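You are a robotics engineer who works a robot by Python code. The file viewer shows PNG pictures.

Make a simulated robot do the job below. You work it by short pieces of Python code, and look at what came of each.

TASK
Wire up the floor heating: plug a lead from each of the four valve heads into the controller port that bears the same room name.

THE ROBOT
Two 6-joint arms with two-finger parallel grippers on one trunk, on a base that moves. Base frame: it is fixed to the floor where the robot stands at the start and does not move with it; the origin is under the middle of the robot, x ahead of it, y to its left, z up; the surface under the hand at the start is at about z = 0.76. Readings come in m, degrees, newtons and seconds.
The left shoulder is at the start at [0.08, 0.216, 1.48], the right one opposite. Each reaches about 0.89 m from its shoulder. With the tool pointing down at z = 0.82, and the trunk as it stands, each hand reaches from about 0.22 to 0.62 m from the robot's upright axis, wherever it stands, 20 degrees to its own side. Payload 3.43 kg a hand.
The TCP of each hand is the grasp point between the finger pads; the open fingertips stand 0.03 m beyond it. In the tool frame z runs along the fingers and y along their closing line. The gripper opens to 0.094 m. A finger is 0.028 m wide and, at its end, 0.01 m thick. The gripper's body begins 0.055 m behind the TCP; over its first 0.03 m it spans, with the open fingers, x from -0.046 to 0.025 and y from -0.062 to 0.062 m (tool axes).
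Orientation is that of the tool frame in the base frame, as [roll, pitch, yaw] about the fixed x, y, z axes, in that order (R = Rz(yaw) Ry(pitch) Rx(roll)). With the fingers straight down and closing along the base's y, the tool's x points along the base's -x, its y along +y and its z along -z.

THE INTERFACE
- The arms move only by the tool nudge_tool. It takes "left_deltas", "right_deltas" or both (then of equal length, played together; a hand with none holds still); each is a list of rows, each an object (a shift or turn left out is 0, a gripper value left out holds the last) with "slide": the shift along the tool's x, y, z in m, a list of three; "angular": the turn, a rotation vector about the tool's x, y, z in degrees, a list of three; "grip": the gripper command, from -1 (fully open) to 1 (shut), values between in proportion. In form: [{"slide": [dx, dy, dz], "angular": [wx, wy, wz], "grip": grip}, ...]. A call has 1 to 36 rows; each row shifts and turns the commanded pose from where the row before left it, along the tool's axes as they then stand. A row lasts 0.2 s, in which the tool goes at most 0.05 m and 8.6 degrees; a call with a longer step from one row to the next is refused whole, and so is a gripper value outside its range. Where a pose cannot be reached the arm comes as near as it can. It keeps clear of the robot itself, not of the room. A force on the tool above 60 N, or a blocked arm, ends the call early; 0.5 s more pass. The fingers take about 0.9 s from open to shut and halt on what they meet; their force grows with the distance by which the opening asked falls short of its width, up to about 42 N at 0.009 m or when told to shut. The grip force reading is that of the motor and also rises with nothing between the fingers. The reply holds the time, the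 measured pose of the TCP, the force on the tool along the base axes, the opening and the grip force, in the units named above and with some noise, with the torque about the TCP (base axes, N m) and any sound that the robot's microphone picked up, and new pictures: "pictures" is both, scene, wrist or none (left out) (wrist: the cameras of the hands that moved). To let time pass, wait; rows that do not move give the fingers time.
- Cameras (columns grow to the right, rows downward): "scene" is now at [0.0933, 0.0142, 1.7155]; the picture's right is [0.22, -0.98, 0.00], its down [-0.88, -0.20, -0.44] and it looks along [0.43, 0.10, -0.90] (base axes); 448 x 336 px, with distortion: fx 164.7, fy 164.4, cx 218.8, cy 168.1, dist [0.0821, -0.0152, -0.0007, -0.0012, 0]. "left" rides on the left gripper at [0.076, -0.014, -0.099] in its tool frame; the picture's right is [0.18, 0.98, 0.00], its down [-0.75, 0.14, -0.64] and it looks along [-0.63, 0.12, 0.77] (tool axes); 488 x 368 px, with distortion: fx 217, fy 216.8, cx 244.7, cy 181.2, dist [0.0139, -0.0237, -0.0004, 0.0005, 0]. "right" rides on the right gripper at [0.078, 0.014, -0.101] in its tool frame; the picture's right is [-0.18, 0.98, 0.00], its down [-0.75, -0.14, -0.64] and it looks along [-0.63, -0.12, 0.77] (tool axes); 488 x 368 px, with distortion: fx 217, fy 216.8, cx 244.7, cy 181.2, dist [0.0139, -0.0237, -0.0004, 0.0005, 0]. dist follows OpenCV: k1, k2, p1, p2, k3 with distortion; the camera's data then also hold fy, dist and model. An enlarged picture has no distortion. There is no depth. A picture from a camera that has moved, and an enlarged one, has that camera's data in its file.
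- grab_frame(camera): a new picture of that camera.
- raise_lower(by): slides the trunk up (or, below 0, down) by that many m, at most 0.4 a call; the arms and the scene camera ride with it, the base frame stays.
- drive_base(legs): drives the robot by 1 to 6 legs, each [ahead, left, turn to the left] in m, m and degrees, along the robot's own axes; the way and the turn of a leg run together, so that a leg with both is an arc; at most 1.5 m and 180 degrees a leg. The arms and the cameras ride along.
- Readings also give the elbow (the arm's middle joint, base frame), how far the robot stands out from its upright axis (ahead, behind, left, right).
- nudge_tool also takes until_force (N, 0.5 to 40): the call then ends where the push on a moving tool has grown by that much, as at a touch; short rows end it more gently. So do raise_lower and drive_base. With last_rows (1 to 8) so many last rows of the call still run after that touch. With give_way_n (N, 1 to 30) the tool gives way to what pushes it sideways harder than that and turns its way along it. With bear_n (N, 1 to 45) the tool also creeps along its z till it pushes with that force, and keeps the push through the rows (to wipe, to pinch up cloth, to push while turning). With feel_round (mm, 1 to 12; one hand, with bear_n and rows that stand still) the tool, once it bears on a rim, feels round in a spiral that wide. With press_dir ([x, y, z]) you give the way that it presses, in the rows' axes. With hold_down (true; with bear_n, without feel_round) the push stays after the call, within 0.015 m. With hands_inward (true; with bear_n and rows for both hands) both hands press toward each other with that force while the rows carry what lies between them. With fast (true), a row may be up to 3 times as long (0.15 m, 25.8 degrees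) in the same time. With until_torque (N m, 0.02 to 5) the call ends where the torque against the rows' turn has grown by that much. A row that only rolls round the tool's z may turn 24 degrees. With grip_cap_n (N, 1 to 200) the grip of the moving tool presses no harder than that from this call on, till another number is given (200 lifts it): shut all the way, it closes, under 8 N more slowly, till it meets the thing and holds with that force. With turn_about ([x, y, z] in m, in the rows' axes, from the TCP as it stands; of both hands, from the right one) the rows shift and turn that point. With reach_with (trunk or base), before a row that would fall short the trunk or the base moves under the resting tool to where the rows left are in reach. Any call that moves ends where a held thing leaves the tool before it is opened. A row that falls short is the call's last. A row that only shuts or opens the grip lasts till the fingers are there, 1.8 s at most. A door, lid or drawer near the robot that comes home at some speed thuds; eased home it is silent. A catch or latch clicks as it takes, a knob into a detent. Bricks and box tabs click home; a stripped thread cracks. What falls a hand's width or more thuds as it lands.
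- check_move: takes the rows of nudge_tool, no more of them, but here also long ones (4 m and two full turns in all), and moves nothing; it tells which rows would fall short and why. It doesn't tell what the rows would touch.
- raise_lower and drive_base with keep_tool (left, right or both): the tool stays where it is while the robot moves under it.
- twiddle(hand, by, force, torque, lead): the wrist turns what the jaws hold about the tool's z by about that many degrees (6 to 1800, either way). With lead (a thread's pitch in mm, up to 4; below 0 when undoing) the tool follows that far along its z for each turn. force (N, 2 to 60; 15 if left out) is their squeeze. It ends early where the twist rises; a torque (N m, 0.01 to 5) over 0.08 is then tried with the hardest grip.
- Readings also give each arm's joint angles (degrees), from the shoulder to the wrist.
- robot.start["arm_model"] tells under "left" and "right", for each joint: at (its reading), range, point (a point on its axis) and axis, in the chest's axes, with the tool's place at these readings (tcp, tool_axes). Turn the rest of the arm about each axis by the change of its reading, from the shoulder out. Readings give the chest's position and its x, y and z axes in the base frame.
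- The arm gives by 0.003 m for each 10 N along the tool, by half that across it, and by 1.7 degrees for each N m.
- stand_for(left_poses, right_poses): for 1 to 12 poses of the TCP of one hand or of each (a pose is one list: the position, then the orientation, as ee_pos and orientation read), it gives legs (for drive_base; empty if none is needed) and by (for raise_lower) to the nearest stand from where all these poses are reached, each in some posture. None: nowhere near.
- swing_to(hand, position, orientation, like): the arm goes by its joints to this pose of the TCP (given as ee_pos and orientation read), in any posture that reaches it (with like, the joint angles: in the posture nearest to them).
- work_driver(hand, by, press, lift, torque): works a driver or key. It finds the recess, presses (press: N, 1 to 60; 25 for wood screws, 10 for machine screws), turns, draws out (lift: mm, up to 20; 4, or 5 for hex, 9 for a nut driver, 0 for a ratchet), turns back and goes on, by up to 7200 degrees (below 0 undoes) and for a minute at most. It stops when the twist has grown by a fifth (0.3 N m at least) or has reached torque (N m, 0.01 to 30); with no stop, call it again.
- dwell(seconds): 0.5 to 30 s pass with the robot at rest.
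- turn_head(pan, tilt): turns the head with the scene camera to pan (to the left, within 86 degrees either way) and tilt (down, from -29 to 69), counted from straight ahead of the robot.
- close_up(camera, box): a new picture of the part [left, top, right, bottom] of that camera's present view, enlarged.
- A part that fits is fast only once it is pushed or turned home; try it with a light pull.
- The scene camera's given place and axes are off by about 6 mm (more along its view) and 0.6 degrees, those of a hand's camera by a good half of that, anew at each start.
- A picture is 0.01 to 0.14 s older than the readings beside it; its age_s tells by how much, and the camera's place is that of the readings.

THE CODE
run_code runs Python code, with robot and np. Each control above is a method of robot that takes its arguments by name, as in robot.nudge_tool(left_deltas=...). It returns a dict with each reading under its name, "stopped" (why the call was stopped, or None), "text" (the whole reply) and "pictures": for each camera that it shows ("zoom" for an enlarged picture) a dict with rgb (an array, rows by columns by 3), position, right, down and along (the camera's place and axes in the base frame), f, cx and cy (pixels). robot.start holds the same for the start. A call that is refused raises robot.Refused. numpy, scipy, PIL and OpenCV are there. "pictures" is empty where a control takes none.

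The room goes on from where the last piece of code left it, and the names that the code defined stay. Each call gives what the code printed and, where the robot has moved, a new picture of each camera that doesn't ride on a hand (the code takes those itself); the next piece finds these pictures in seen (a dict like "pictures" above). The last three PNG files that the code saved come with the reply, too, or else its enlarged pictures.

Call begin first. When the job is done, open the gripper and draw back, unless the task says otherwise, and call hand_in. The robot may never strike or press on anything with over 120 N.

Request:
begin()

```text
The code runs in /workdir/runs/start0.
time_s: 0.0
left_ee_pos: [0.5603, 0.2224, 1.0381]
left_orientation: [179.9, 0.0, -180.0]
left_ft_force: [-0.8, 0.4, -0.2]
left_ft_torque: [0.02, 0.02, 0.01]
left_opening: 0.0941
left_grip_force: 0.0
left_joint angles: [0.8, 22.4, 0.0, 89.7, 0.0, -112.1, -0.8]
left_elbow: [0.2533, 0.2147, 1.1617]
right_ee_pos: [0.5085, -0.139, 1.0363]
right_orientation: [-180.0, 0.0, -179.9]
right_ft_force: [0.7, -0.1, -0.8]
right_ft_torque: [-0.03, 0.02, -0.04]
right_opening: 0.094
right_grip_force: 0.1
right_joint angles: [-10.2, 15.2, 0.0, 100.1, 0.0, -115.2, 10.2]
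right_elbow: [0.2073, -0.193, 1.1388]
trunk travel left (down, up): [-0.811, 0.029]
robot x, y, heading: [-0.0024, 0.0007, -0.0]
stands out: [0.607, 0.341, 0.309, 0.309]
chest position: [-0.0001, -0.0002, 1.4794]
chest axes: [[1.0, 0.0, -0.0003], [0.0, 1.0, 0.0], [0.0003, 0.0, 1.0]]
head pan, tilt: [12.7, 64.1]
at 0 s; pictures: scene
```

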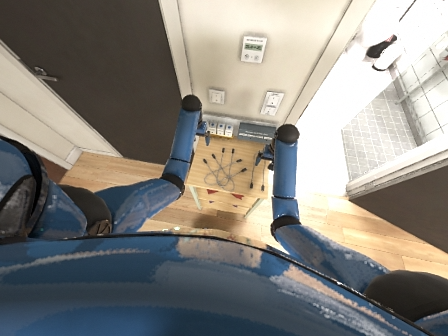

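```python
from PIL import Image
import cv2
print(robot.start.keys())
print(robot.start['arm_model'])
def save(p,name,scale=1):
    im=Image.fromarray(np.asarray(p['rgb']).astype(np.uint8))
    if scale!=1: im=im.resize((int(im.width*scale),int(im.height*scale)),Image.LANCZOS)
    im.save(name)
z=robot.close_up(camera='scene',box=[180,100,300,220])
print(z['text'])
save(z['pictures']['zoom'],'z.png')
l=robot.grab_frame(camera='left'); r=robot.grab_frame(camera='right')
print(l['text'])
save(l['pictures']['left'],'l.png',2); save(r['pictures']['right'],'r.png',2)
print({k:v for k,v in l['pictures']['left'].items() if k!='rgb'})
print({k:v for k,v in z['pictures']['zoom'].items() if k!='rgb'}, z['pictures']['zoom']['rgb'].shape)
```

```text
dict_keys(['stopped', 'text', 'time_s', 'left_ee_pos', 'left_orientation', 'left_ft_force', 'left_ft_torque', 'left_opening', 'left_grip_force', 'left_joint angles', 'left_elbow', 'right_ee_pos', 'right_orientation', 'right_ft_force', 'right_ft_torque', 'right_opening', 'right_grip_force', 'right_joint angles', 'right_elbow', 'trunk travel left (down, up)', 'robot x, y, heading', 'stands out', 'chest position', 'chest axes', 'head pan, tilt', 'pictures', 'arm_model'])
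{'left': {'at': [0.78, 22.4, 0.0, 89.7, 0.0, -112.1, -0.78], 'range': [[-107.0, 107.0], [-66.0, 124.0], [0.0, 0.0], [2.0, 147.0], [-164.0, 164.0], [-115.0, 115.0], [-172.0, 172.0]], 'point': [[0.0796, 0.2156, 0.1021], [0.0796, 0.2156, 0.0002], [0.1211, 0.2162, -0.1003], [0.252, 0.218, -0.3207], [0.3601, 0.2194, -0.3168], [0.5601, 0.2222, -0.2355], [0.5601, 0.2222, -0.3055]], 'axis': [[-0.0003, 0.0, 1.0], [0.0136, -0.9999, 0.0], [0.0, 0.0, 0.0], [0.0136, -0.9999, 0.0], [-0.9264, -0.0126, -0.3764], [0.0137, -0.9999, -0.0001], [-0.0003, -0.0001, 1.0]], 'slides': [False, False, False, False, False, False, False], 'tcp': [0.5602, 0.2222, -0.4405], 'tool_axes': [[-1.0, 0.0, -0.0003], [0.0, 1.0, 0.0001], [0.0003, 0.0001, -1.0]]}, 'right': {'at': [-10.16, 15.15, 0.0, 100.12, 0.0, -115.17, 10.16], 'range': [[-107.0, 107.0], [-66.0, 124.0], [0.0, 0.0], [2.0, 147.0], [-164.0, 164.0], [-115.0, 115.0], [-172.0, 172.0]], 'point': [[0.0796, -0.2157, 0.1021], [0.0796, -0.2157, 0.0002], [0.1076, -0.2106, -0.1047], [0.2081, -0.1926, -0.3399], [0.3141, -0.1736, -0.3299], [0.5063, -0.1392, -0.2377], [0.5065, -0.1392, -0.3077]], 'axis': [[0.0003, 0.0, -1.0], [0.1764, -0.9843, 0.0], [0.0, 0.0, 0.0], [0.1764, -0.9843, 0.0], [0.89, 0.1595, 0.4272], [0.1764, -0.9843, 0.0001], [0.0022, 0.0003, -1.0]], 'slides': [False, False, False, False, False, False, False], 'tcp': [0.5068, -0.1391, -0.4427], 'tool_axes': [[-1.0, 0.0, -0.0022], [0.0, 1.0, 0.0003], [0.0022, 0.0003, -1.0]]}}
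2.80 times; it has an f, cx and cy of its own
taken
{'position': array([0.4853, 0.2089, 1.1379]), 'right': array([-1.825e-01,  9.832e-01, -6.000e-04]), 'down': array([0.7538, 0.1405, 0.6418]), 'along': array([ 0.6311,  0.1166, -0.7668]), 'f': 217.0, 'cx': 244.7, 'cy': 181.2, 'fy': 216.8, 'dist': array([ 0.0139, -0.0237, -0.0004,  0.0005,  0.    ]), 'model': 'radial', 'age_s': 0.017}
{'position': array([0.0933, 0.0142, 1.7155]), 'right': array([ 0.2204, -0.9754,  0.    ]), 'down': array([-0.8772, -0.1982, -0.4373]), 'along': array([ 0.4266,  0.0964, -0.8993]), 'f': 461.3, 'cx': 166.1, 'cy': 188.2, 'age_s': 0.022} (333, 448, 3)
at 0 s; pictures: z.png, l.png, r.png
```

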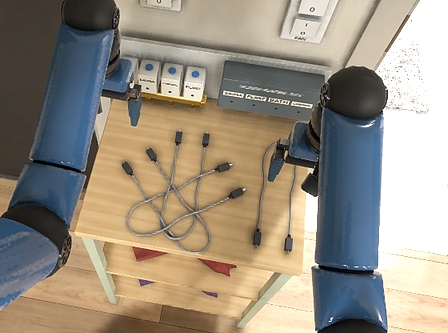

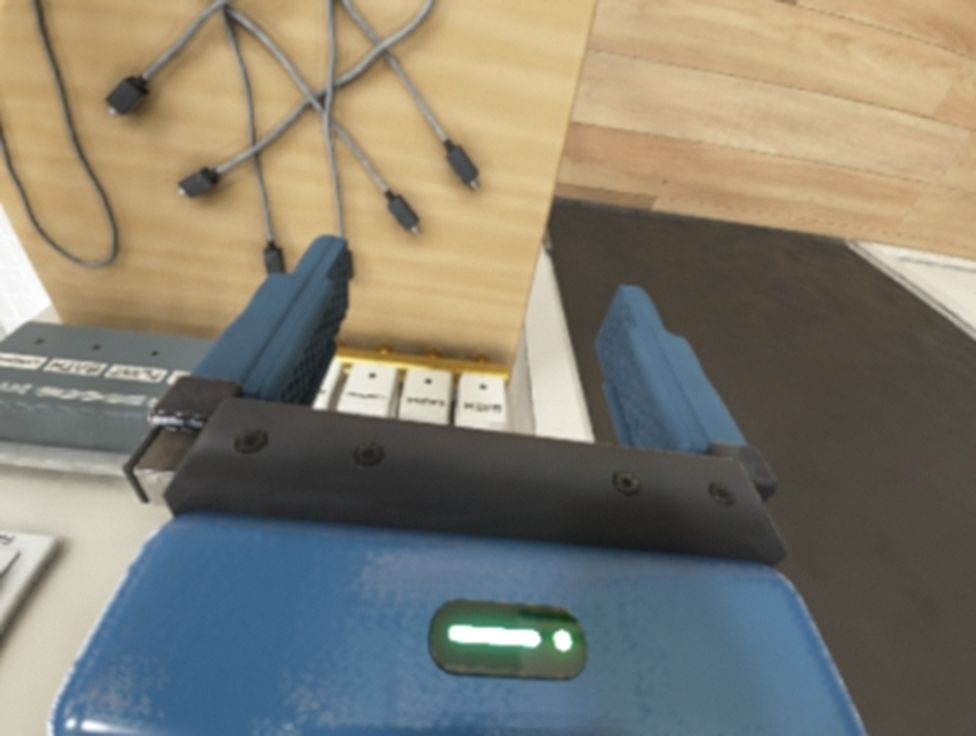

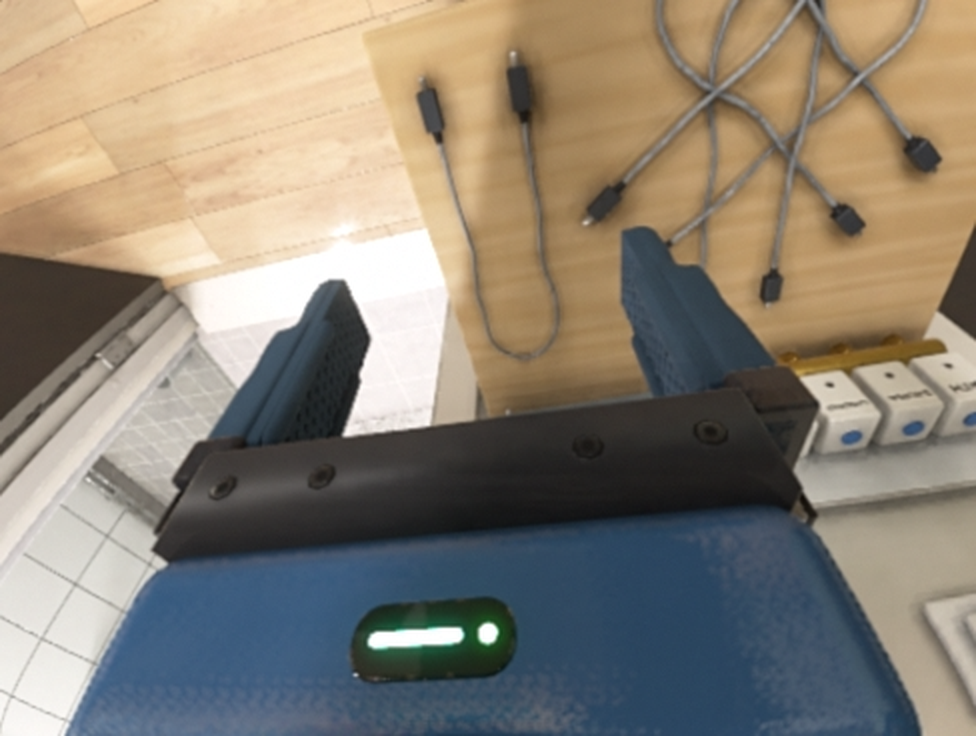

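```python
def zoom(cam,box,name,scale=2,rot=False):
    z=robot.close_up(camera=cam,box=[int(b) for b in box])['pictures']['zoom']
    im=Image.fromarray(np.asarray(z['rgb']).astype(np.uint8))
    im=im.resize((int(im.width*scale),int(im.height*scale)),Image.BICUBIC)
    if rot: im=im.rotate(180)
    im.save(name); return z
z1=zoom('scene',[195,108,285,150],'a.png',2.5)
z2=zoom('scene',[195,135,285,200],'b.png',2.5)
z3=zoom('left',[0,140,280,240],'c.png',2.5,True)
```

```text
at 0 s; pictures: a.png, b.png, c.png
```

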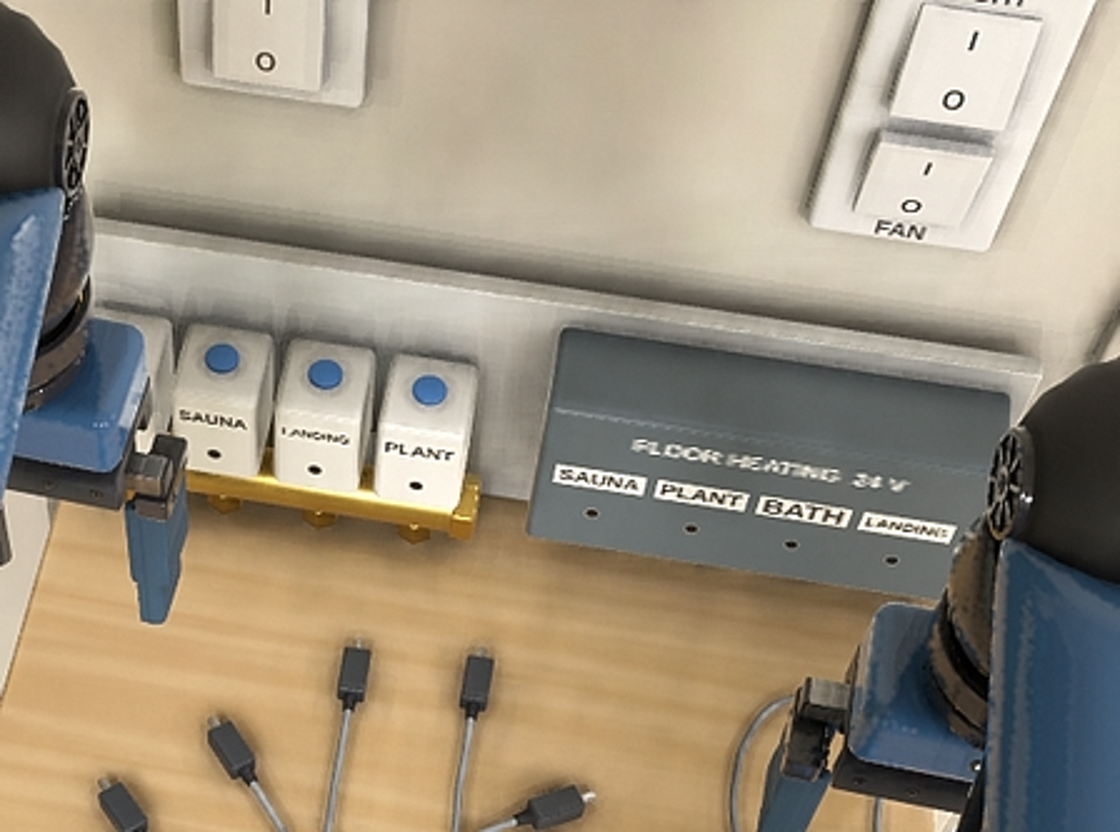

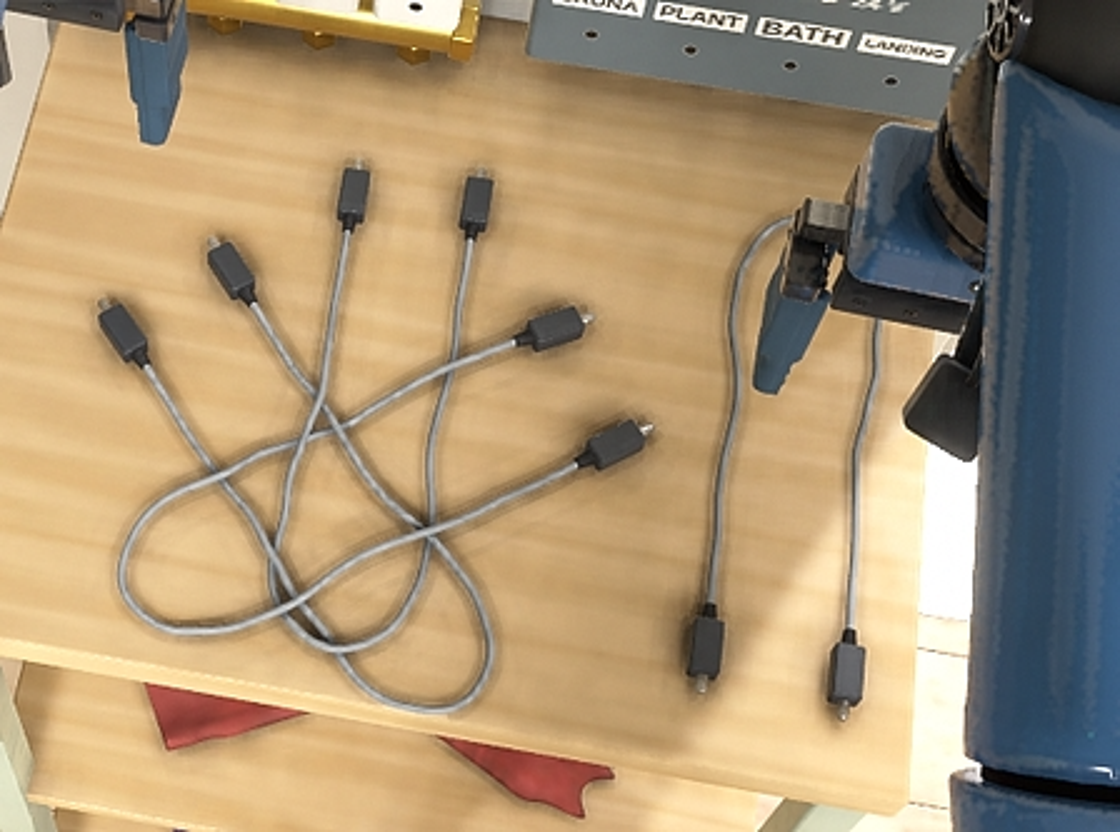

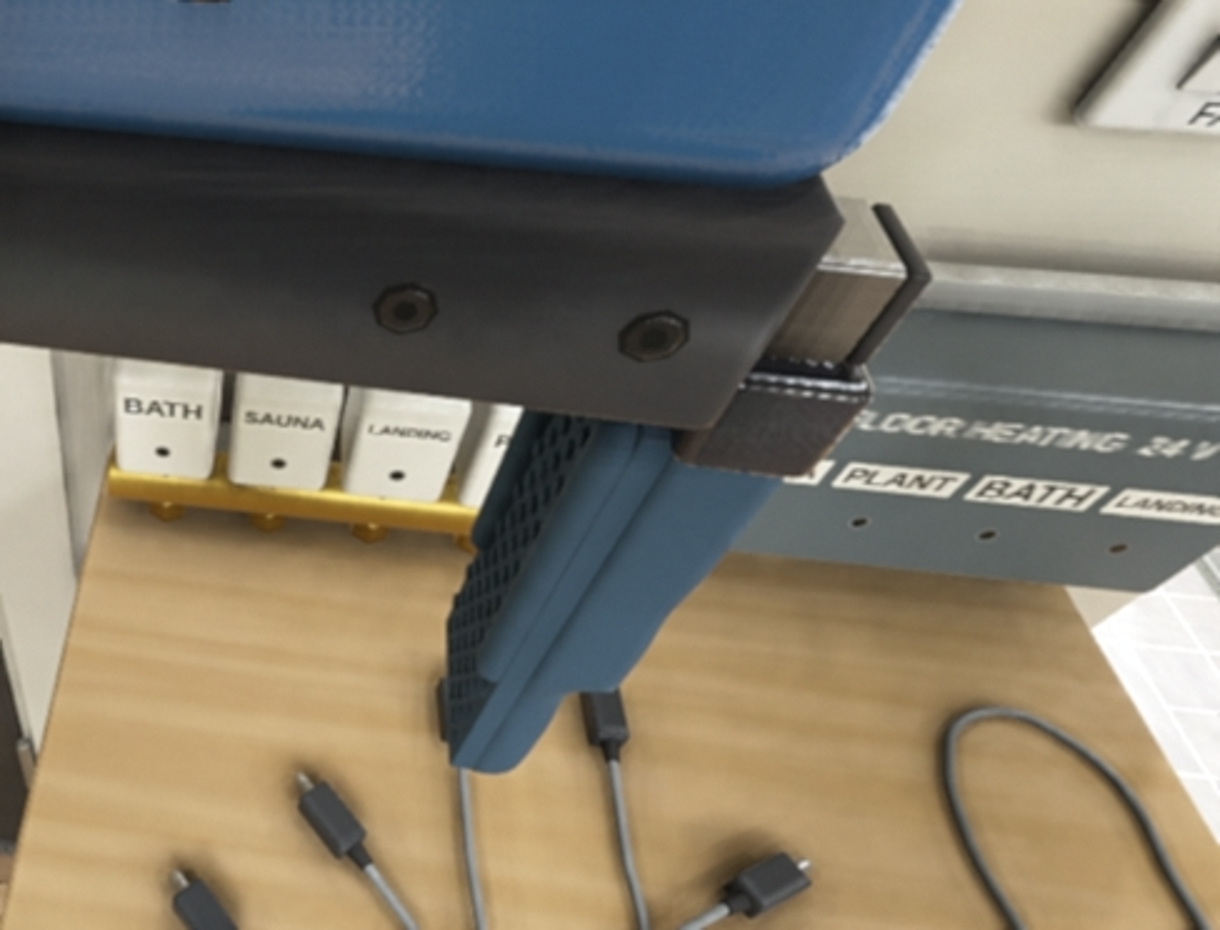

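```python
from scipy.spatial.transform import Rotation as Rot
def ray(p,u,v):
    if 'dist' in p and p.get('dist') is not None:
        K=np.array([[p['f'],0,p['cx']],[0,p.get('fy',p['f']),p['cy']],[0,0,1]])
        x,y=cv2.undistortPoints(np.array([[[u,v]]],float),K,np.array(p['dist'],float))[0,0]
    else:
        x=(u-p['cx'])/p['f']; y=(v-p['cy'])/p['f']
    d=np.array(p['along'])+x*np.array(p['right'])+y*np.array(p['down'])
    return np.array(p['position'],float), d/np.linalg.norm(d)
def dray(p,U,V,s,rot=False):
    u=(U+0.5)/s-0.5; v=(V+0.5)/s-0.5
    if rot:
        H,W=p['rgb'].shape[:2]; u=W-1-u; v=H-1-v
    return ray(p,u,v)
def tri(rays):
    A=np.zeros((3,3));b=np.zeros(3)
    for o,d in rays:
        M=np.eye(3)-np.outer(d,d);A+=M;b+=M@o
    x=np.linalg.solve(A,b)
    return x,[round(float(np.linalg.norm(np.cross(x-o,d))),4) for o,d in rays]
def onz(r,z):
    o,d=r; return o+d*(z-o[2])/d[2]
def onx(r,x):
    o,d=r; return o+d*(x-o[0])/d[0]
def proj(p,X):
    d=np.array(X)-p['position']
    c=np.array([d@p['right'],d@p['down'],d@p['along']])
    if 'dist' in p and p.get('dist') is not None:
        K=np.array([[p['f'],0,p['cx']],[0,p.get('fy',p['f']),p['cy']],[0,0,1]])
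        return cv2.projectPoints(c[None],np.zeros(3),np.zeros(3),K,np.array(p['dist'],float))[0][0,0]
    return np.array([p['cx']+p['f']*c[0]/c[2],p['cy']+p['f']*c[1]/c[2]])
np.set_printoptions(precision=4,suppress=True)
print(z1['rgb'].shape,z3['rgb'].shape)
for n,a,b in [('vS',(214,454),(278,463)),('vL',(314,469),(397,475)),('cP',(691,528),(859,522)),('cB',(791,544),(987,535)),('cL',(892,560),(1118,548)),('tip',(212,717),(303,776)),('tip2',(592,796),(808,864))]:
    print(n,tri([dray(z1,*a,2.5),dray(z3,*b,2.5,True)]))
for n,a in dict(A1=(103,300),A2=(212,238),B1=(358,160),B2=(480,168),C1=(592,317),C2=(652,427),D1=(702,692),D2=(843,718),tl=(0,640),tr=(905,810)).items():
    print(n,onz(dray(z2,*a,2.5),0.765))
```

```text
(333, 448, 3) (372, 488, 3)
vS (array([0.731 , 0.2026, 0.8729]), [0.001, 0.001])
vL (array([0.7456, 0.154 , 0.8581]), [0.0021, 0.0021])
cP (array([ 0.7732, -0.0414,  0.8341]), [0.0047, 0.0047])
cB (array([ 0.7772, -0.0938,  0.8316]), [0.0052, 0.0052])
cL (array([ 0.781 , -0.1464,  0.8295]), [0.0058, 0.0058])
tip (array([0.6365, 0.179 , 0.7888]), [0.008, 0.008])
tip2 (array([ 0.646 , -0.0213,  0.7678]), [0.0077, 0.0077])
A1 [0.5922 0.2323 0.765 ]
A2 [0.6417 0.1854 0.765 ]
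B1 [0.7072 0.1196 0.765 ]
B2 [0.7168 0.0538 0.765 ]
C1 [ 0.6388 -0.0204  0.765 ]
C2 [ 0.5822 -0.0605  0.765 ]
D1 [ 0.4471 -0.1048  0.765 ]
D2 [ 0.449  -0.1723  0.765 ]
tl [0.3982 0.2318 0.765 ]
tr [ 0.4106 -0.2055  0.765 ]
at 0 s; pictures: none, as the robot has not moved
```

```python
S={}
def upd(r):
    for k,v in r.items():
        if k not in('pictures',): S[k]=v
    return r
upd(robot.start)
def pose(h):
    return np.array(S[h+'_ee_pos'],float), Rot.from_euler('xyz',S[h+'_orientation'],degrees=True).as_matrix()
R0=np.diag([-1.,1,-1])
def RR(tilt=0,yaw=0,roll=0):
    # fingers tilted forward by tilt, then yaw about base z
    return Rot.from_euler('z',yaw,degrees=True).as_matrix()@Rot.from_euler('x',roll,degrees=True).as_matrix()@Rot.from_euler('y',-tilt,degrees=True).as_matrix()@R0
def rows_to(p0,Ra,p1,Rb,step=0.03,astep=6,n=None):
    rv=Rot.from_matrix(Ra.T@Rb).as_rotvec()
    if n is None: n=max(1,int(np.ceil(max(np.linalg.norm(p1-p0)/step,np.degrees(np.linalg.norm(rv))/astep))))
    rows=[];Rc=Ra
    for i in range(n):
        rows.append({'slide':[float(x) for x in Rc.T@((p1-p0)/n)],'angular':[float(x) for x in np.degrees(rv/n)]})
        Rc=Rc@Rot.from_rotvec(rv/n).as_matrix()
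    return rows
def st(h):
    print(h,'t',S['time_s'],'pos',S[h+'_ee_pos'],'ori',S[h+'_orientation'],'F',S[h+'_ft_force'],'T',S[h+'_ft_torque'],'open',S[h+'_opening'],'gf',S[h+'_grip_force'],'stop',S['stopped'])
def check(h,p,R):
    p0,Ra=pose(h)
    r=robot.check_move(**{h+'_deltas':rows_to(p0,Ra,np.array(p,float),R,n=10)})
    return r['text']
def move(h,p=None,R=None,grip=None,step=0.03,astep=6,quiet=False,**kw):
    p0,Ra=pose(h)
    p=p0 if p is None else np.array(p,float); R=Ra if R is None else R
    rows=rows_to(p0,Ra,p,R,step,astep)
    if grip is not None: rows[0]['grip']=float(grip)
    for i in range(0,len(rows),36):
        r=upd(robot.nudge_tool(**{h+'_deltas':rows[i:i+36]},**kw))
        if r['stopped']: break
    if not quiet: st(h)
    p1,R1=pose(h)
    e=np.linalg.norm(p1-p); ea=np.degrees(Rot.from_matrix(R1.T@R).magnitude())
    if (e>0.004 or ea>1.5) and not quiet: print('  OFF',e,ea,r['text'][:300])
    return r
for i in range(4):
    r=upd(robot.dwell(seconds=0.5)); st('left'); st('right')
print(r['text'])
print(RR(25))
print(check('left',[0.58,0.17,0.93],RR(25)))
print(check('right',[0.58,-0.07,0.93],RR(25)))
for h,y in [('left',0.25),('left',0.0),('left',-0.146),('right',0.25),('right',0.1),('right',-0.146)]:
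    print(h,y,check(h,[0.72,y,0.87],RR(25)))
```

```text
left t 0.5 pos [0.5602, 0.2225, 1.0381] ori [179.9, 0.0, -180.0] F [0.7, 0.1, -0.3] T [0.03, 0.04, 0.0] open 0.0941 gf 0.1 stop None
right t 0.5 pos [0.5084, -0.139, 1.0363] ori [-180.0, 0.0, -179.9] F [0.1, 0.1, 0.3] T [-0.01, 0.03, 0.0] open 0.094 gf 0.2 stop None
left t 1.0 pos [0.5603, 0.2224, 1.0381] ori [179.9, 0.0, -180.0] F [0.5, 0.1, -0.2] T [0.04, 0.06, 0.01] open 0.0941 gf 0.1 stop None
right t 1.0 pos [0.5085, -0.139, 1.0363] ori [-180.0, 0.0, -179.9] F [0.4, 0.1, 0.3] T [0.02, -0.02, -0.02] open 0.094 gf 0.2 stop None
left t 1.5 pos [0.5603, 0.2224, 1.0381] ori [179.9, 0.0, -180.0] F [-0.5, 0.0, -0.4] T [-0.03, 0.0, -0.01] open 0.0941 gf 0.1 stop None
right t 1.5 pos [0.5085, -0.139, 1.0363] ori [-180.0, 0.0, -179.9] F [-0.7, 0.0, 0.3] T [0.04, 0.02, 0.0] open 0.094 gf 0.1 stop None
left t 2.0 pos [0.5603, 0.2224, 1.0381] ori [179.9, 0.0, -180.0] F [-0.2, -0.4, 0.4] T [0.0, 0.01, 0.0] open 0.0941 gf 0.0 stop None
right t 2.0 pos [0.5085, -0.139, 1.0363] ori [-180.0, 0.0, -179.9] F [-0.1, 0.2, -0.4] T [-0.01, 0.04, 0.02] open 0.094 gf 0.1 stop None
time_s: 2.0
left_ee_pos: [0.5603, 0.2224, 1.0381]
left_orientation: [179.9, 0.0, -180.0]
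left_ft_force: [-0.2, -0.4, 0.4]
left_mean force: [0.05, -0.37, 0.14]
left_ft_torque: [0.0, 0.01, 0.0]
left_opening: 0.0941
left_grip_force: 0.0
left_joint angles: [0.8, 22.4, 0.0, 89.7, 0.0, -112.1, -0.8]
left_elbow: [0.2533, 0.2147, 1.1617]
right_ee_pos: [0.5085, -0.139, 1.0363]
right_orientation: [-180.0, 0.0, -179.9]
right_ft_force: [-0.1, 0.2, -0.4]
right_mean force: [0.04, 0.18, -0.19]
right_ft_torque: [-0.01, 0.04, 0.02]
right_opening: 0.094
right_grip_force: 0.1
right_joint angles: [-10.2, 15.2, 0.0, 100.1, 0.0, -115.2, 10.2]
right_elbow: [0.2073, -0.193, 1.1388]
trunk travel left (down, up): [-0.811, 0.029]
robot x, y, heading: [-0.0024, 0.0007, -0.0]
stands out: [0.607, 0.341, 0.309, 0.309]
chest position: [-0.0001, -0.0002, 1.4794]
chest axes: [[1.0, 0.0, -0.0002], [0.0, 1.0, 0.0], [0.0002, 0.0, 1.0]]
head pan, tilt: [12.7, 64.1]
[[-0.9063  0.      0.4226]
 [ 0.      1.      0.    ]
 [-0.4226  0.     -0.9063]]
every row is in reach
every row is in reach
left 0.25 left hand would fall short: row 10 (row 10: the arm is stretched; short by 0.017 m and 2.0 degrees; the last pose is in reach with the trunk moved by -0.15 m; with reach_with the robot looks for a place from which the rows are in reach)
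left 0.0 left hand would fall short: row 9, 10 (row 9: the arm is stretched; short by 0.029 m and 2.0 degrees; the last pose is in reach with the trunk moved by -0.2 m; with reach_with the robot looks for a place from which the rows are in reach)
left -0.146 left hand would fall short: row 7, 8, 9, 10 (row 7: the arm is stretched; short by 0.009 m and 0.0 degrees; the last pose is in reach with the trunk moved by -0.25 m; with reach_with the robot looks for a place from which the rows are in reach)
right 0.25 right hand would fall short: row 7, 8, 9, 10 (row 7: the arm is stretched; short by 0.046 m and 2.0 degrees; no clear posture reaches the last pose from here; it does with the base 0.141 m ahead and 0.141 to the left and the trunk moved by -0.15; with reach_with the robot looks for a place from which the rows are in reach)
right 0.1 right hand would fall short: row 8, 9, 10 (row 8: the arm is stretched; short by 0.024 m and 2.0 degrees; the last pose is in reach with the trunk moved by -0.2 m; with reach_with the robot looks for a place from which the rows are in reach)
right -0.146 right hand would fall short: row 10 (row 10: the arm is stretched; short by 0.017 m and 2.0 degrees; the last pose is in reach with the trunk moved by -0.15 m; with reach_with the robot looks for a place from which the rows are in reach)
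at 2 s; pictures: scene
```

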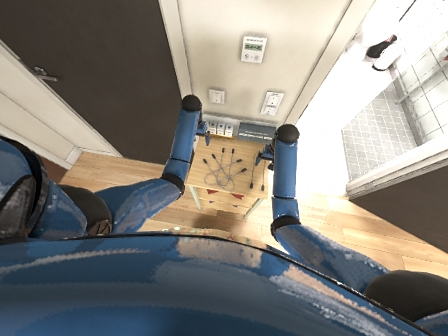

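```python
move('left',[0.58,0.17,0.95],RR(25))
move('right',[0.58,-0.07,0.95],RR(25))
r=upd(robot.raise_lower(by=-0.2,keep_tool='both')); print(r['text'])
def grab(cam,name=None,scale=2,rot=True):
    p=robot.grab_frame(camera=cam)['pictures'][cam]
    if name:
        im=Image.fromarray(np.asarray(p['rgb']).astype(np.uint8))
        im=im.resize((int(im.width*scale),int(im.height*scale)),Image.BICUBIC)
        if rot and cam!='scene': im=im.rotate(180)
        im.save(name)
    return p
L1=grab('left','l.png');R1=grab('right','r.png')
```

```text
left t 3.6 pos [0.5805, 0.1706, 0.9511] ori [-179.8, 24.9, -179.8] F [0.3, -0.4, 0.4] T [-0.02, -0.03, 0.0] open 0.0941 gf 0.0 stop None
right t 5.1 pos [0.5781, -0.0689, 0.9502] ori [-179.8, 25.0, 179.8] F [0.6, 0.3, 0.6] T [0.02, -0.04, -0.02] open 0.094 gf 0.1 stop None
time_s: 8.6
left_ee_pos: [0.5803, 0.1696, 0.9504]
left_orientation: [-180.0, 25.1, -179.8]
left_ft_force: [-0.1, 0.1, 0.4]
left_ft_torque: [0.0, 0.0, 0.01]
left_opening: 0.0941
left_grip_force: 0.1
left_joint angles: [-6.3, 19.5, 0.0, 112.7, -2.8, -107.3, 5.0]
left_elbow: [0.2339, 0.1984, 0.9506]
right_ee_pos: [0.5797, -0.0692, 0.9521]
right_orientation: [-179.8, 25.0, 179.9]
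right_ft_force: [0.9, 0.8, -0.7]
right_ft_torque: [0.01, 0.0, 0.01]
right_opening: 0.094
right_grip_force: 0.0
right_joint angles: [-19.6, 22.4, 0.0, 108.1, -8.8, -106.7, 15.5]
right_elbow: [0.242, -0.1603, 0.9598]
trunk travel left (down, up): [-0.611, 0.229]
robot x, y, heading: [-0.0024, 0.0007, -0.0]
stands out: [0.606, 0.341, 0.309, 0.309]
chest position: [0.0004, -0.0008, 1.2804]
chest axes: [[1.0, 0.0, -0.0004], [0.0, 1.0, 0.0], [0.0004, 0.0, 1.0]]
head pan, tilt: [12.7, 64.1]
at 9 s; pictures: scene, l.png, r.png
```

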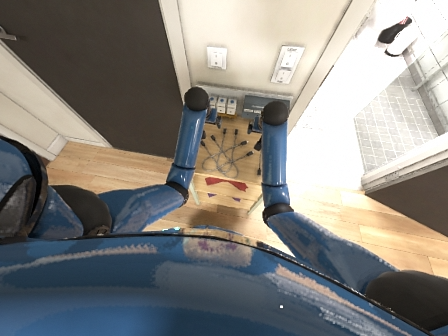

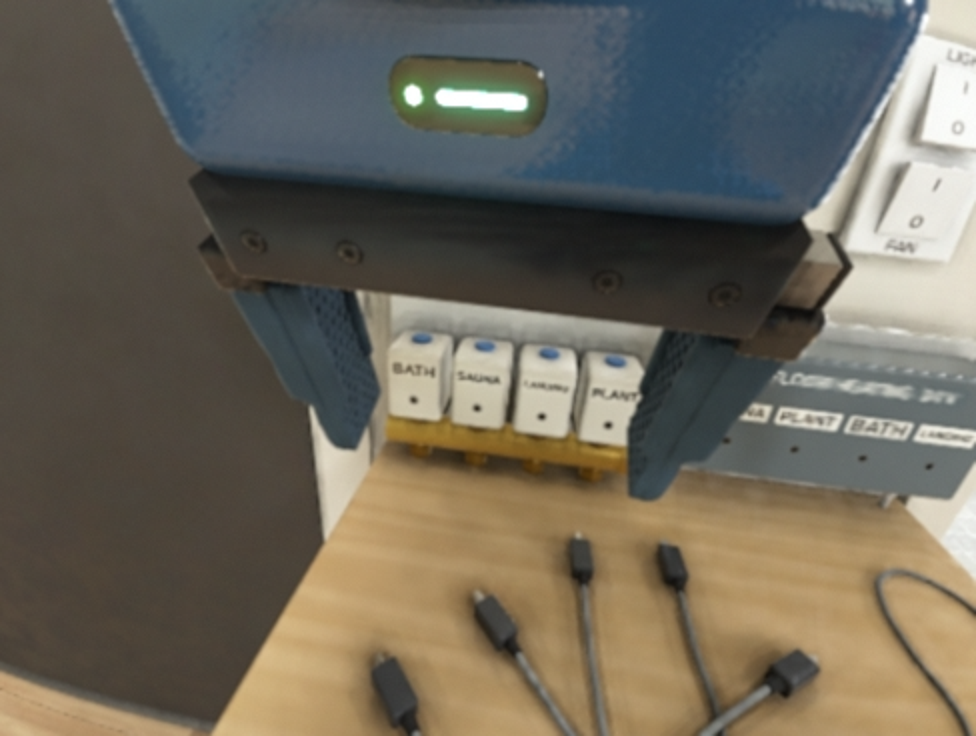

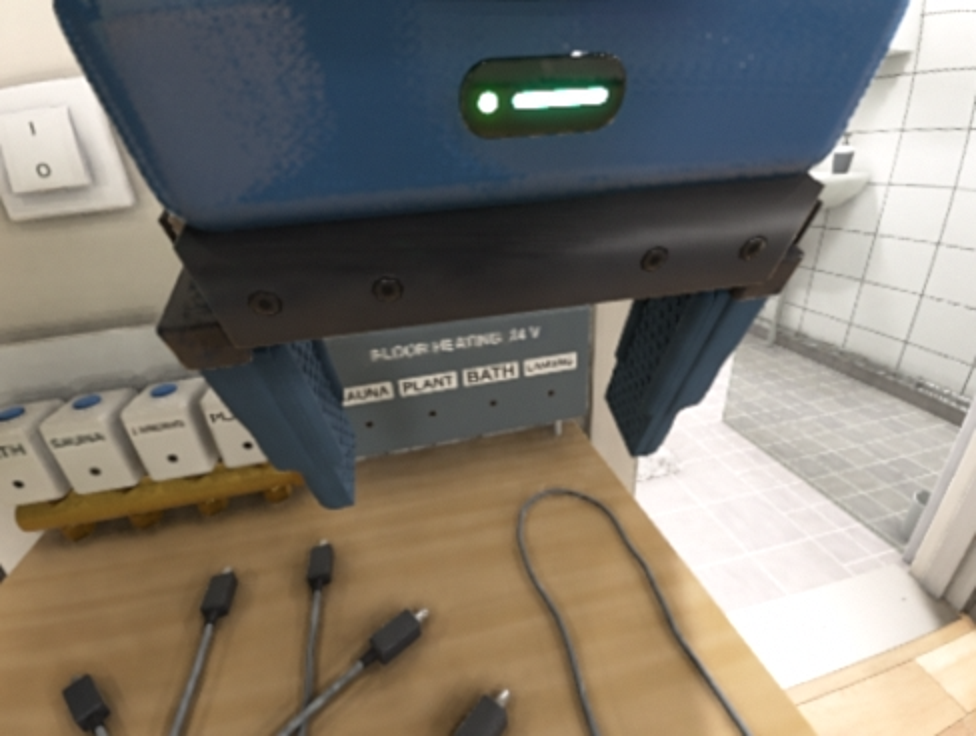

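```python
names=['vB','vS','vL','vP','cS','cP','cB','cL']
lp=[(413,400),(477,408),(542,416),(608,425),(726,440),(794,449),(862,458),(929,466)]
rp=[(18,484),(95,471),(173,458),(250,445),(369,425),(432,413),(493,403),(551,393)]
H={}
for n,a,b in zip(names,lp,rp):
    H[n],e=tri([dray(L1,*a,2,True),dray(R1,*b,2,True)]); print(n,H[n],e)
def look(cam,X,hw=41,p=None):
    if p is None: p=grab(cam)
    u,v=proj(p,X); Hh,W=p['rgb'].shape[:2]
    hh=hw*Hh/W
    u=np.clip(u,hw,W-hw-1); v=np.clip(v,hh,Hh-hh-1)
    return robot.close_up(camera=cam,box=[int(u-hw),int(v-hh),int(u+hw),int(v+hh)])['pictures']['zoom']
def sheet(ims,name,cols=4,rot=True,scale=1):
    h=max(i.shape[0] for i in ims);w=max(i.shape[1] for i in ims)
    rows=(len(ims)+cols-1)//cols
    out=np.zeros((rows*h,cols*w,3),np.uint8)
    for k,i in enumerate(ims):
        i=np.asarray(i).astype(np.uint8)
        if rot: i=i[::-1,::-1]
        out[(k//cols)*h:(k//cols)*h+i.shape[0],(k%cols)*w:(k%cols)*w+i.shape[1]]=i
    im=Image.fromarray(out)
    if scale!=1: im=im.resize((int(im.width*scale),int(im.height*scale)),Image.BICUBIC)
    im.save(name)
za=look('left',H['vS'],p=L1); zb=look('left',H['cP'],p=L1); zc=look('right',H['vS'],p=R1); zd=look('right',H['cP'],p=R1)
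sheet([z['rgb'] for z in (za,zb,zc,zd)],'a.png',2,scale=1.3)
print(za['f'],za['rgb'].shape,za['along'],L1['along'])
```

```text
vB [0.7719 0.2547 0.8288] [0.0008, 0.0008]
vS [0.7751 0.2013 0.8286] [0.001, 0.001]
vL [0.7792 0.148  0.8276] [0.0014, 0.0014]
vP [0.7852 0.0941 0.8253] [0.0015, 0.0015]
cS [0.7887 0.0016 0.8255] [0.0022, 0.0022]
cP [ 0.7919 -0.051   0.8254] [0.0018, 0.0018]
cB [ 0.796  -0.1046  0.8241] [0.002, 0.002]
cL [ 0.7995 -0.1584  0.8236] [0.0023, 0.0023]
1291.5 (372, 488, 3) [ 0.8969  0.1193 -0.4259] [ 0.8969  0.1193 -0.4259]
at 9 s; pictures: a.png
```

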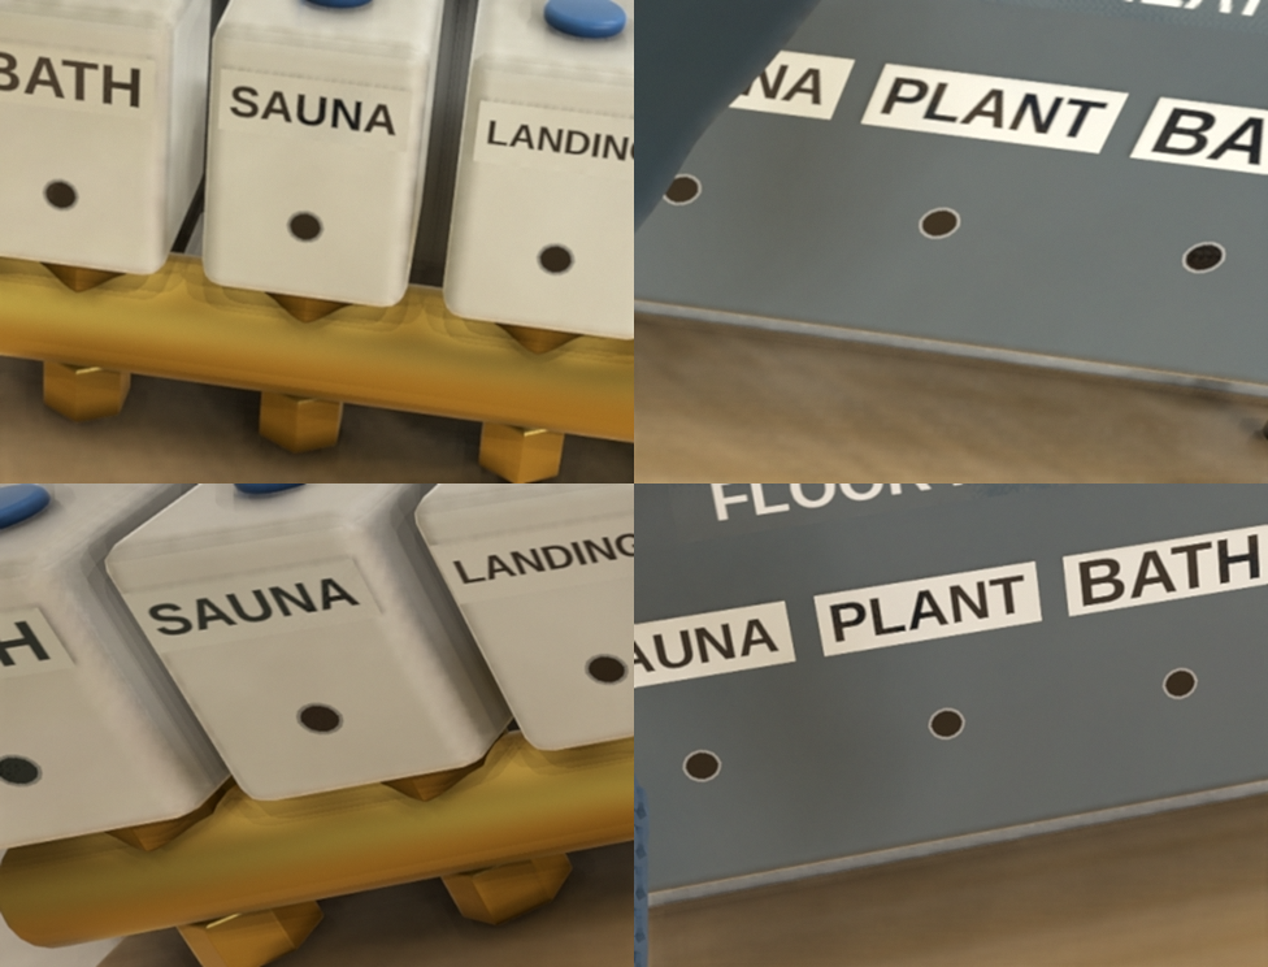

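```python
from scipy import ndimage as ndi
def findhole(z,X,tol=0.009):
    g=np.asarray(z['rgb']).astype(float).mean(2); g=ndi.gaussian_filter(g,0.8)
    uv=proj(z,X); dist=(np.array(X)-z['position'])@z['along']
    rad=0.0032*z['f']/dist
    bg=ndi.grey_closing(g,size=(int(rad*3.6),)*2); 
    bg=cv2.medianBlur(np.clip(g,0,255).astype(np.uint8),int(rad*3)*2+1).astype(float)
    m=g<0.66*bg
    m=ndi.binary_fill_holes(m)
    lab,n=ndi.label(m); best=None
    for i in range(1,n+1):
        ys,xs=np.nonzero(lab==i); A=len(xs)
        if A<0.4*np.pi*rad**2 or A>2.0*np.pi*rad**2: continue
        C=np.cov(xs,ys); ev=np.linalg.eigvalsh(C)
        if abs(A/(4*np.pi*np.sqrt(ev[0]*ev[1]))-1)>0.04 or ev[1]/ev[0]>4: continue
        d=np.hypot(xs.mean()-uv[0],ys.mean()-uv[1])
        if d<tol*z['f']/dist and (best is None or d<best[0]): best=(d,xs.mean(),ys.mean(),C)
    return best
OBS=[]
def collect(h,which=None):
    upd(robot.dwell(seconds=0.5))
    p=grab(h); tp,tR=pose(h); got=[]
    for n in (which or names):
        u,v=proj(p,H[n])
        if not(8<u<480 and 8<v<360) or (H[n]-p['position'])@p['along']<0.03: continue
        z=look(h,H[n],p=p); b=findhole(z,H[n])
        if b:
            OBS.append(dict(h=h,n=n,x=(b[1]-z['cx'])/z['f'],y=(b[2]-z['cy'])/z['f'],pos=np.array(z['position']),Rc=np.array([z['right'],z['down'],z['along']]).T,tp=tp,tR=tR,C=b[3]/z['f']**2)); got.append(n)
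    print(h,got)
collect('left');collect('right')
for (pl,tl,yl),(pr,tr,yr) in [(([0.66,0.19,0.90],25,0),([0.66,-0.08,0.90],25,0)),(([0.66,0.12,0.92],12,-15),([0.66,-0.14,0.92],15,15))]:
    move('left',pl,RR(tl,yl));move('right',pr,RR(tr,yr))
    collect('left');collect('right')
a=grab('left','l.png');b=grab('right','r.png')
```

```text
left ['vB', 'vS', 'vL', 'vP', 'cS', 'cP', 'cB', 'cL']
right ['vB', 'vS', 'vL', 'vP', 'cS', 'cP', 'cB', 'cL']
left t 10.8 pos [0.6602, 0.1894, 0.9019] ori [-179.8, 25.0, -179.8] F [-0.4, 0.2, 1.2] T [-0.05, 0.01, 0.02] open 0.0941 gf 0.1 stop None
right t 12.1 pos [0.6612, -0.0803, 0.9005] ori [179.4, 25.0, -180.0] F [1.1, 0.1, -0.3] T [-0.03, -0.03, 0.0] open 0.094 gf 0.0 stop None
left ['vB', 'vS', 'vL', 'cS', 'cP']
right ['vL', 'vP', 'cP', 'cB', 'cL']
left t 14.4 pos [0.6603, 0.1198, 0.919] ori [179.5, 11.8, 164.9] F [0.2, 0.0, -0.4] T [0.0, -0.02, 0.02] open 0.0941 gf 0.1 stop None
right t 15.4 pos [0.6587, -0.1397, 0.9211] ori [-179.9, 14.8, -164.9] F [0.5, 0.9, -0.1] T [-0.02, -0.01, -0.01] open 0.094 gf 0.1 stop None
left ['vB', 'vL', 'vP']
right ['vL', 'vP', 'cP', 'cB', 'cL']
at 16 s; pictures: scene, l.png, r.png
```

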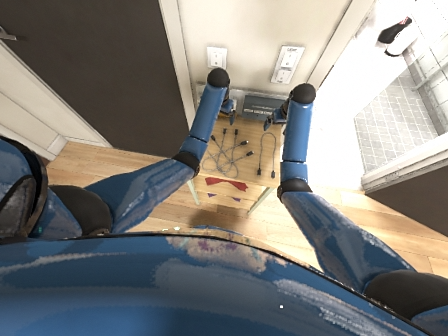

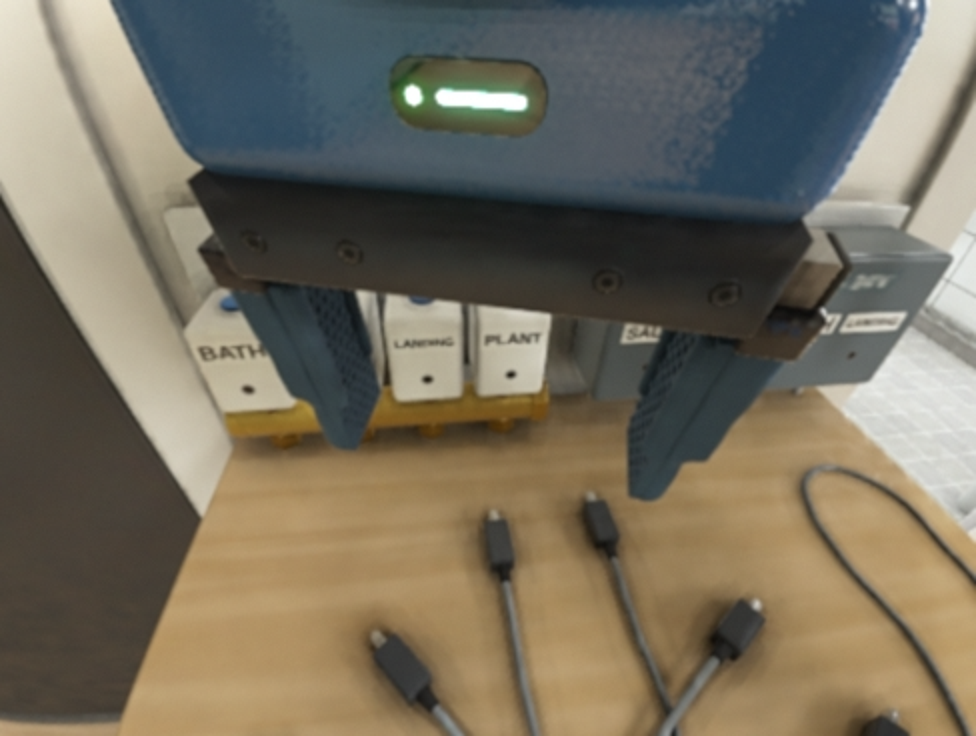

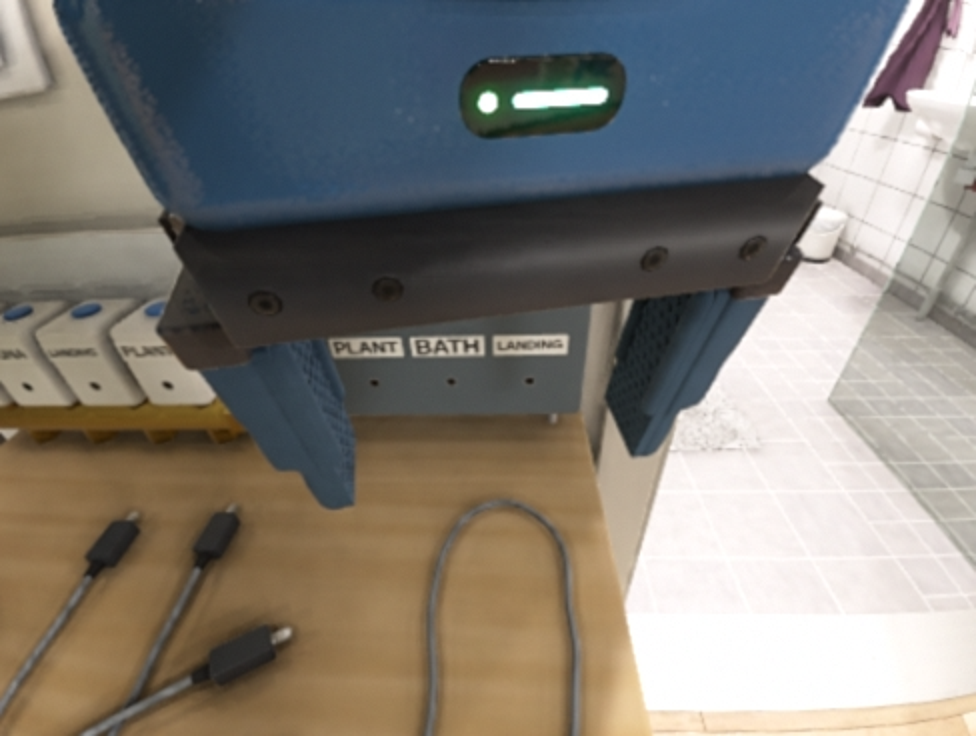

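```python
move('right',[0.62,-0.17,0.92],RR(40,30));collect('right')
move('left',[0.62,0.24,0.92],RR(40,-30));collect('left')
move('left',[0.64,0.10,0.90],RR(35,20,0));collect('left')
move('left',[0.62,0.04,0.90],RR(25,0,-20));collect('left')
move('left',[0.62,0.26,0.92],RR(20,0,15));collect('left')
move('right',[0.64,-0.02,0.90],RR(35,-20,0));collect('right')
move('right',[0.62,0.04,0.90],RR(25,0,20));collect('right')
move('right',[0.62,-0.15,0.92],RR(20,0,-15));collect('right')
from scipy.optimize import least_squares
def fit():
    def unpack(x):
        return {n:x[3*i:3*i+3] for i,n in enumerate(names)},{'left':x[24:30],'right':x[30:36]}
    def res(x):
        P,C=unpack(x); r=[]
        for o in OBS:
            c=C[o['h']]; Rc=o['Rc']@Rot.from_rotvec(c[3:]).as_matrix(); pos=o['pos']+o['Rc']@c[:3]
            q=Rc.T@(P[o['n']]-pos)
            r+=[(q[0]/q[2]-o['x'])*q[2]/0.0003,(q[1]/q[2]-o['y'])*q[2]/0.0003]
        for h in C: r+=list(C[h][:3]/0.003)+list(C[h][3:]/0.006)
        return np.array(r)
    x0=np.concatenate([H[n] for n in names]+[np.zeros(12)])
    s=least_squares(res,x0,loss='soft_l1',x_scale=0.001)
    P,C=unpack(s.x); r=res(s.x)[:-12]*0.3
    print('rms mm',r.std(),'max',abs(r).max())
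    cov=np.linalg.inv(s.jac.T@s.jac); print('sd',np.sqrt(np.diag(cov))[[0,1,2,24,25,26,27,28,29]])
    return P,C,r
P,CAL,rr=fit()
for n in names: print(n,P[n])
print(CAL)
```

```text
right t 17.8 pos [0.621, -0.1709, 0.9213] ori [-179.4, 40.3, -149.4] F [0.1, -0.4, 0.2] T [-0.03, -0.02, 0.05] open 0.094 gf 0.0 stop None
right ['vB', 'vS', 'vL', 'cS', 'cP', 'cB', 'cL']
left t 19.8 pos [0.6221, 0.2419, 0.919] ori [-179.6, 40.3, 150.0] F [0.0, -0.1, 0.4] T [0.02, 0.02, -0.03] open 0.0941 gf 0.1 stop None
left ['vB', 'vS', 'vL', 'vP', 'cL']
left t 22.5 pos [0.6372, 0.0989, 0.8989] ori [179.8, 35.1, -160.2] F [-0.4, -0.3, 0.0] T [0.0, -0.01, 0.0] open 0.0941 gf 0.0 stop None
left ['vS', 'vL', 'vP', 'cS', 'cP']
left t 24.6 pos [0.621, 0.0402, 0.901] ori [-158.4, 23.5, -171.1] F [0.5, 0.2, -1.0] T [-0.03, 0.01, -0.03] open 0.0941 gf 0.1 stop None
left ['vB', 'vP', 'cS', 'cP', 'cL']
left t 27.2 pos [0.6204, 0.2597, 0.9202] ori [164.4, 19.1, 174.6] F [1.0, 0.2, -0.6] T [0.02, -0.02, 0.02] open 0.0941 gf 0.0 stop None
left ['vB', 'vS', 'vP']
right t 29.9 pos [0.6414, -0.0191, 0.8968] ori [-179.6, 34.8, 160.1] F [0.5, 0.3, -0.2] T [0.0, 0.03, 0.01] open 0.094 gf 0.1 stop None
right ['vL', 'vP', 'cP', 'cB', 'cL']
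right t 32.0 pos [0.6196, 0.0388, 0.9015] ori [157.8, 23.6, 170.7] F [0.7, -0.6, 0.8] T [0.01, 0.02, 0.01] open 0.094 gf 0.0 stop None
right ['vB', 'vS', 'vP', 'cS', 'cP']
right t 34.4 pos [0.6191, -0.1508, 0.9219] ori [-163.7, 18.9, -174.5] F [-0.2, 0.2, -0.1] T [0.0, 0.0, 0.0] open 0.094 gf 0.1 stop None
right ['cB', 'cL']
rms mm 0.634554801499838 max 3.211072309067398
sd [0.0006 0.0006 0.0007 0.0007 0.0009 0.0004 0.002  0.0015 0.001 ]
vB [0.7674 0.2551 0.8358]
vS [0.7698 0.2018 0.8357]
vL [0.7726 0.1485 0.8352]
vP [0.7752 0.0946 0.8352]
cS [0.7786 0.0018 0.8356]
cP [ 0.7811 -0.05    0.8353]
cB [ 0.7836 -0.1019  0.835 ]
cL [ 0.7859 -0.1538  0.8348]
{'left': array([ 0.0006,  0.0044, -0.0111,  0.0043, -0.0016,  0.0035]), 'right': array([ 0.0008,  0.0062, -0.0058,  0.0047, -0.0003, -0.0012])}
at 35 s; pictures: scene, 167_zoom.png, 168_zoom.png, 169_zoom.png
```

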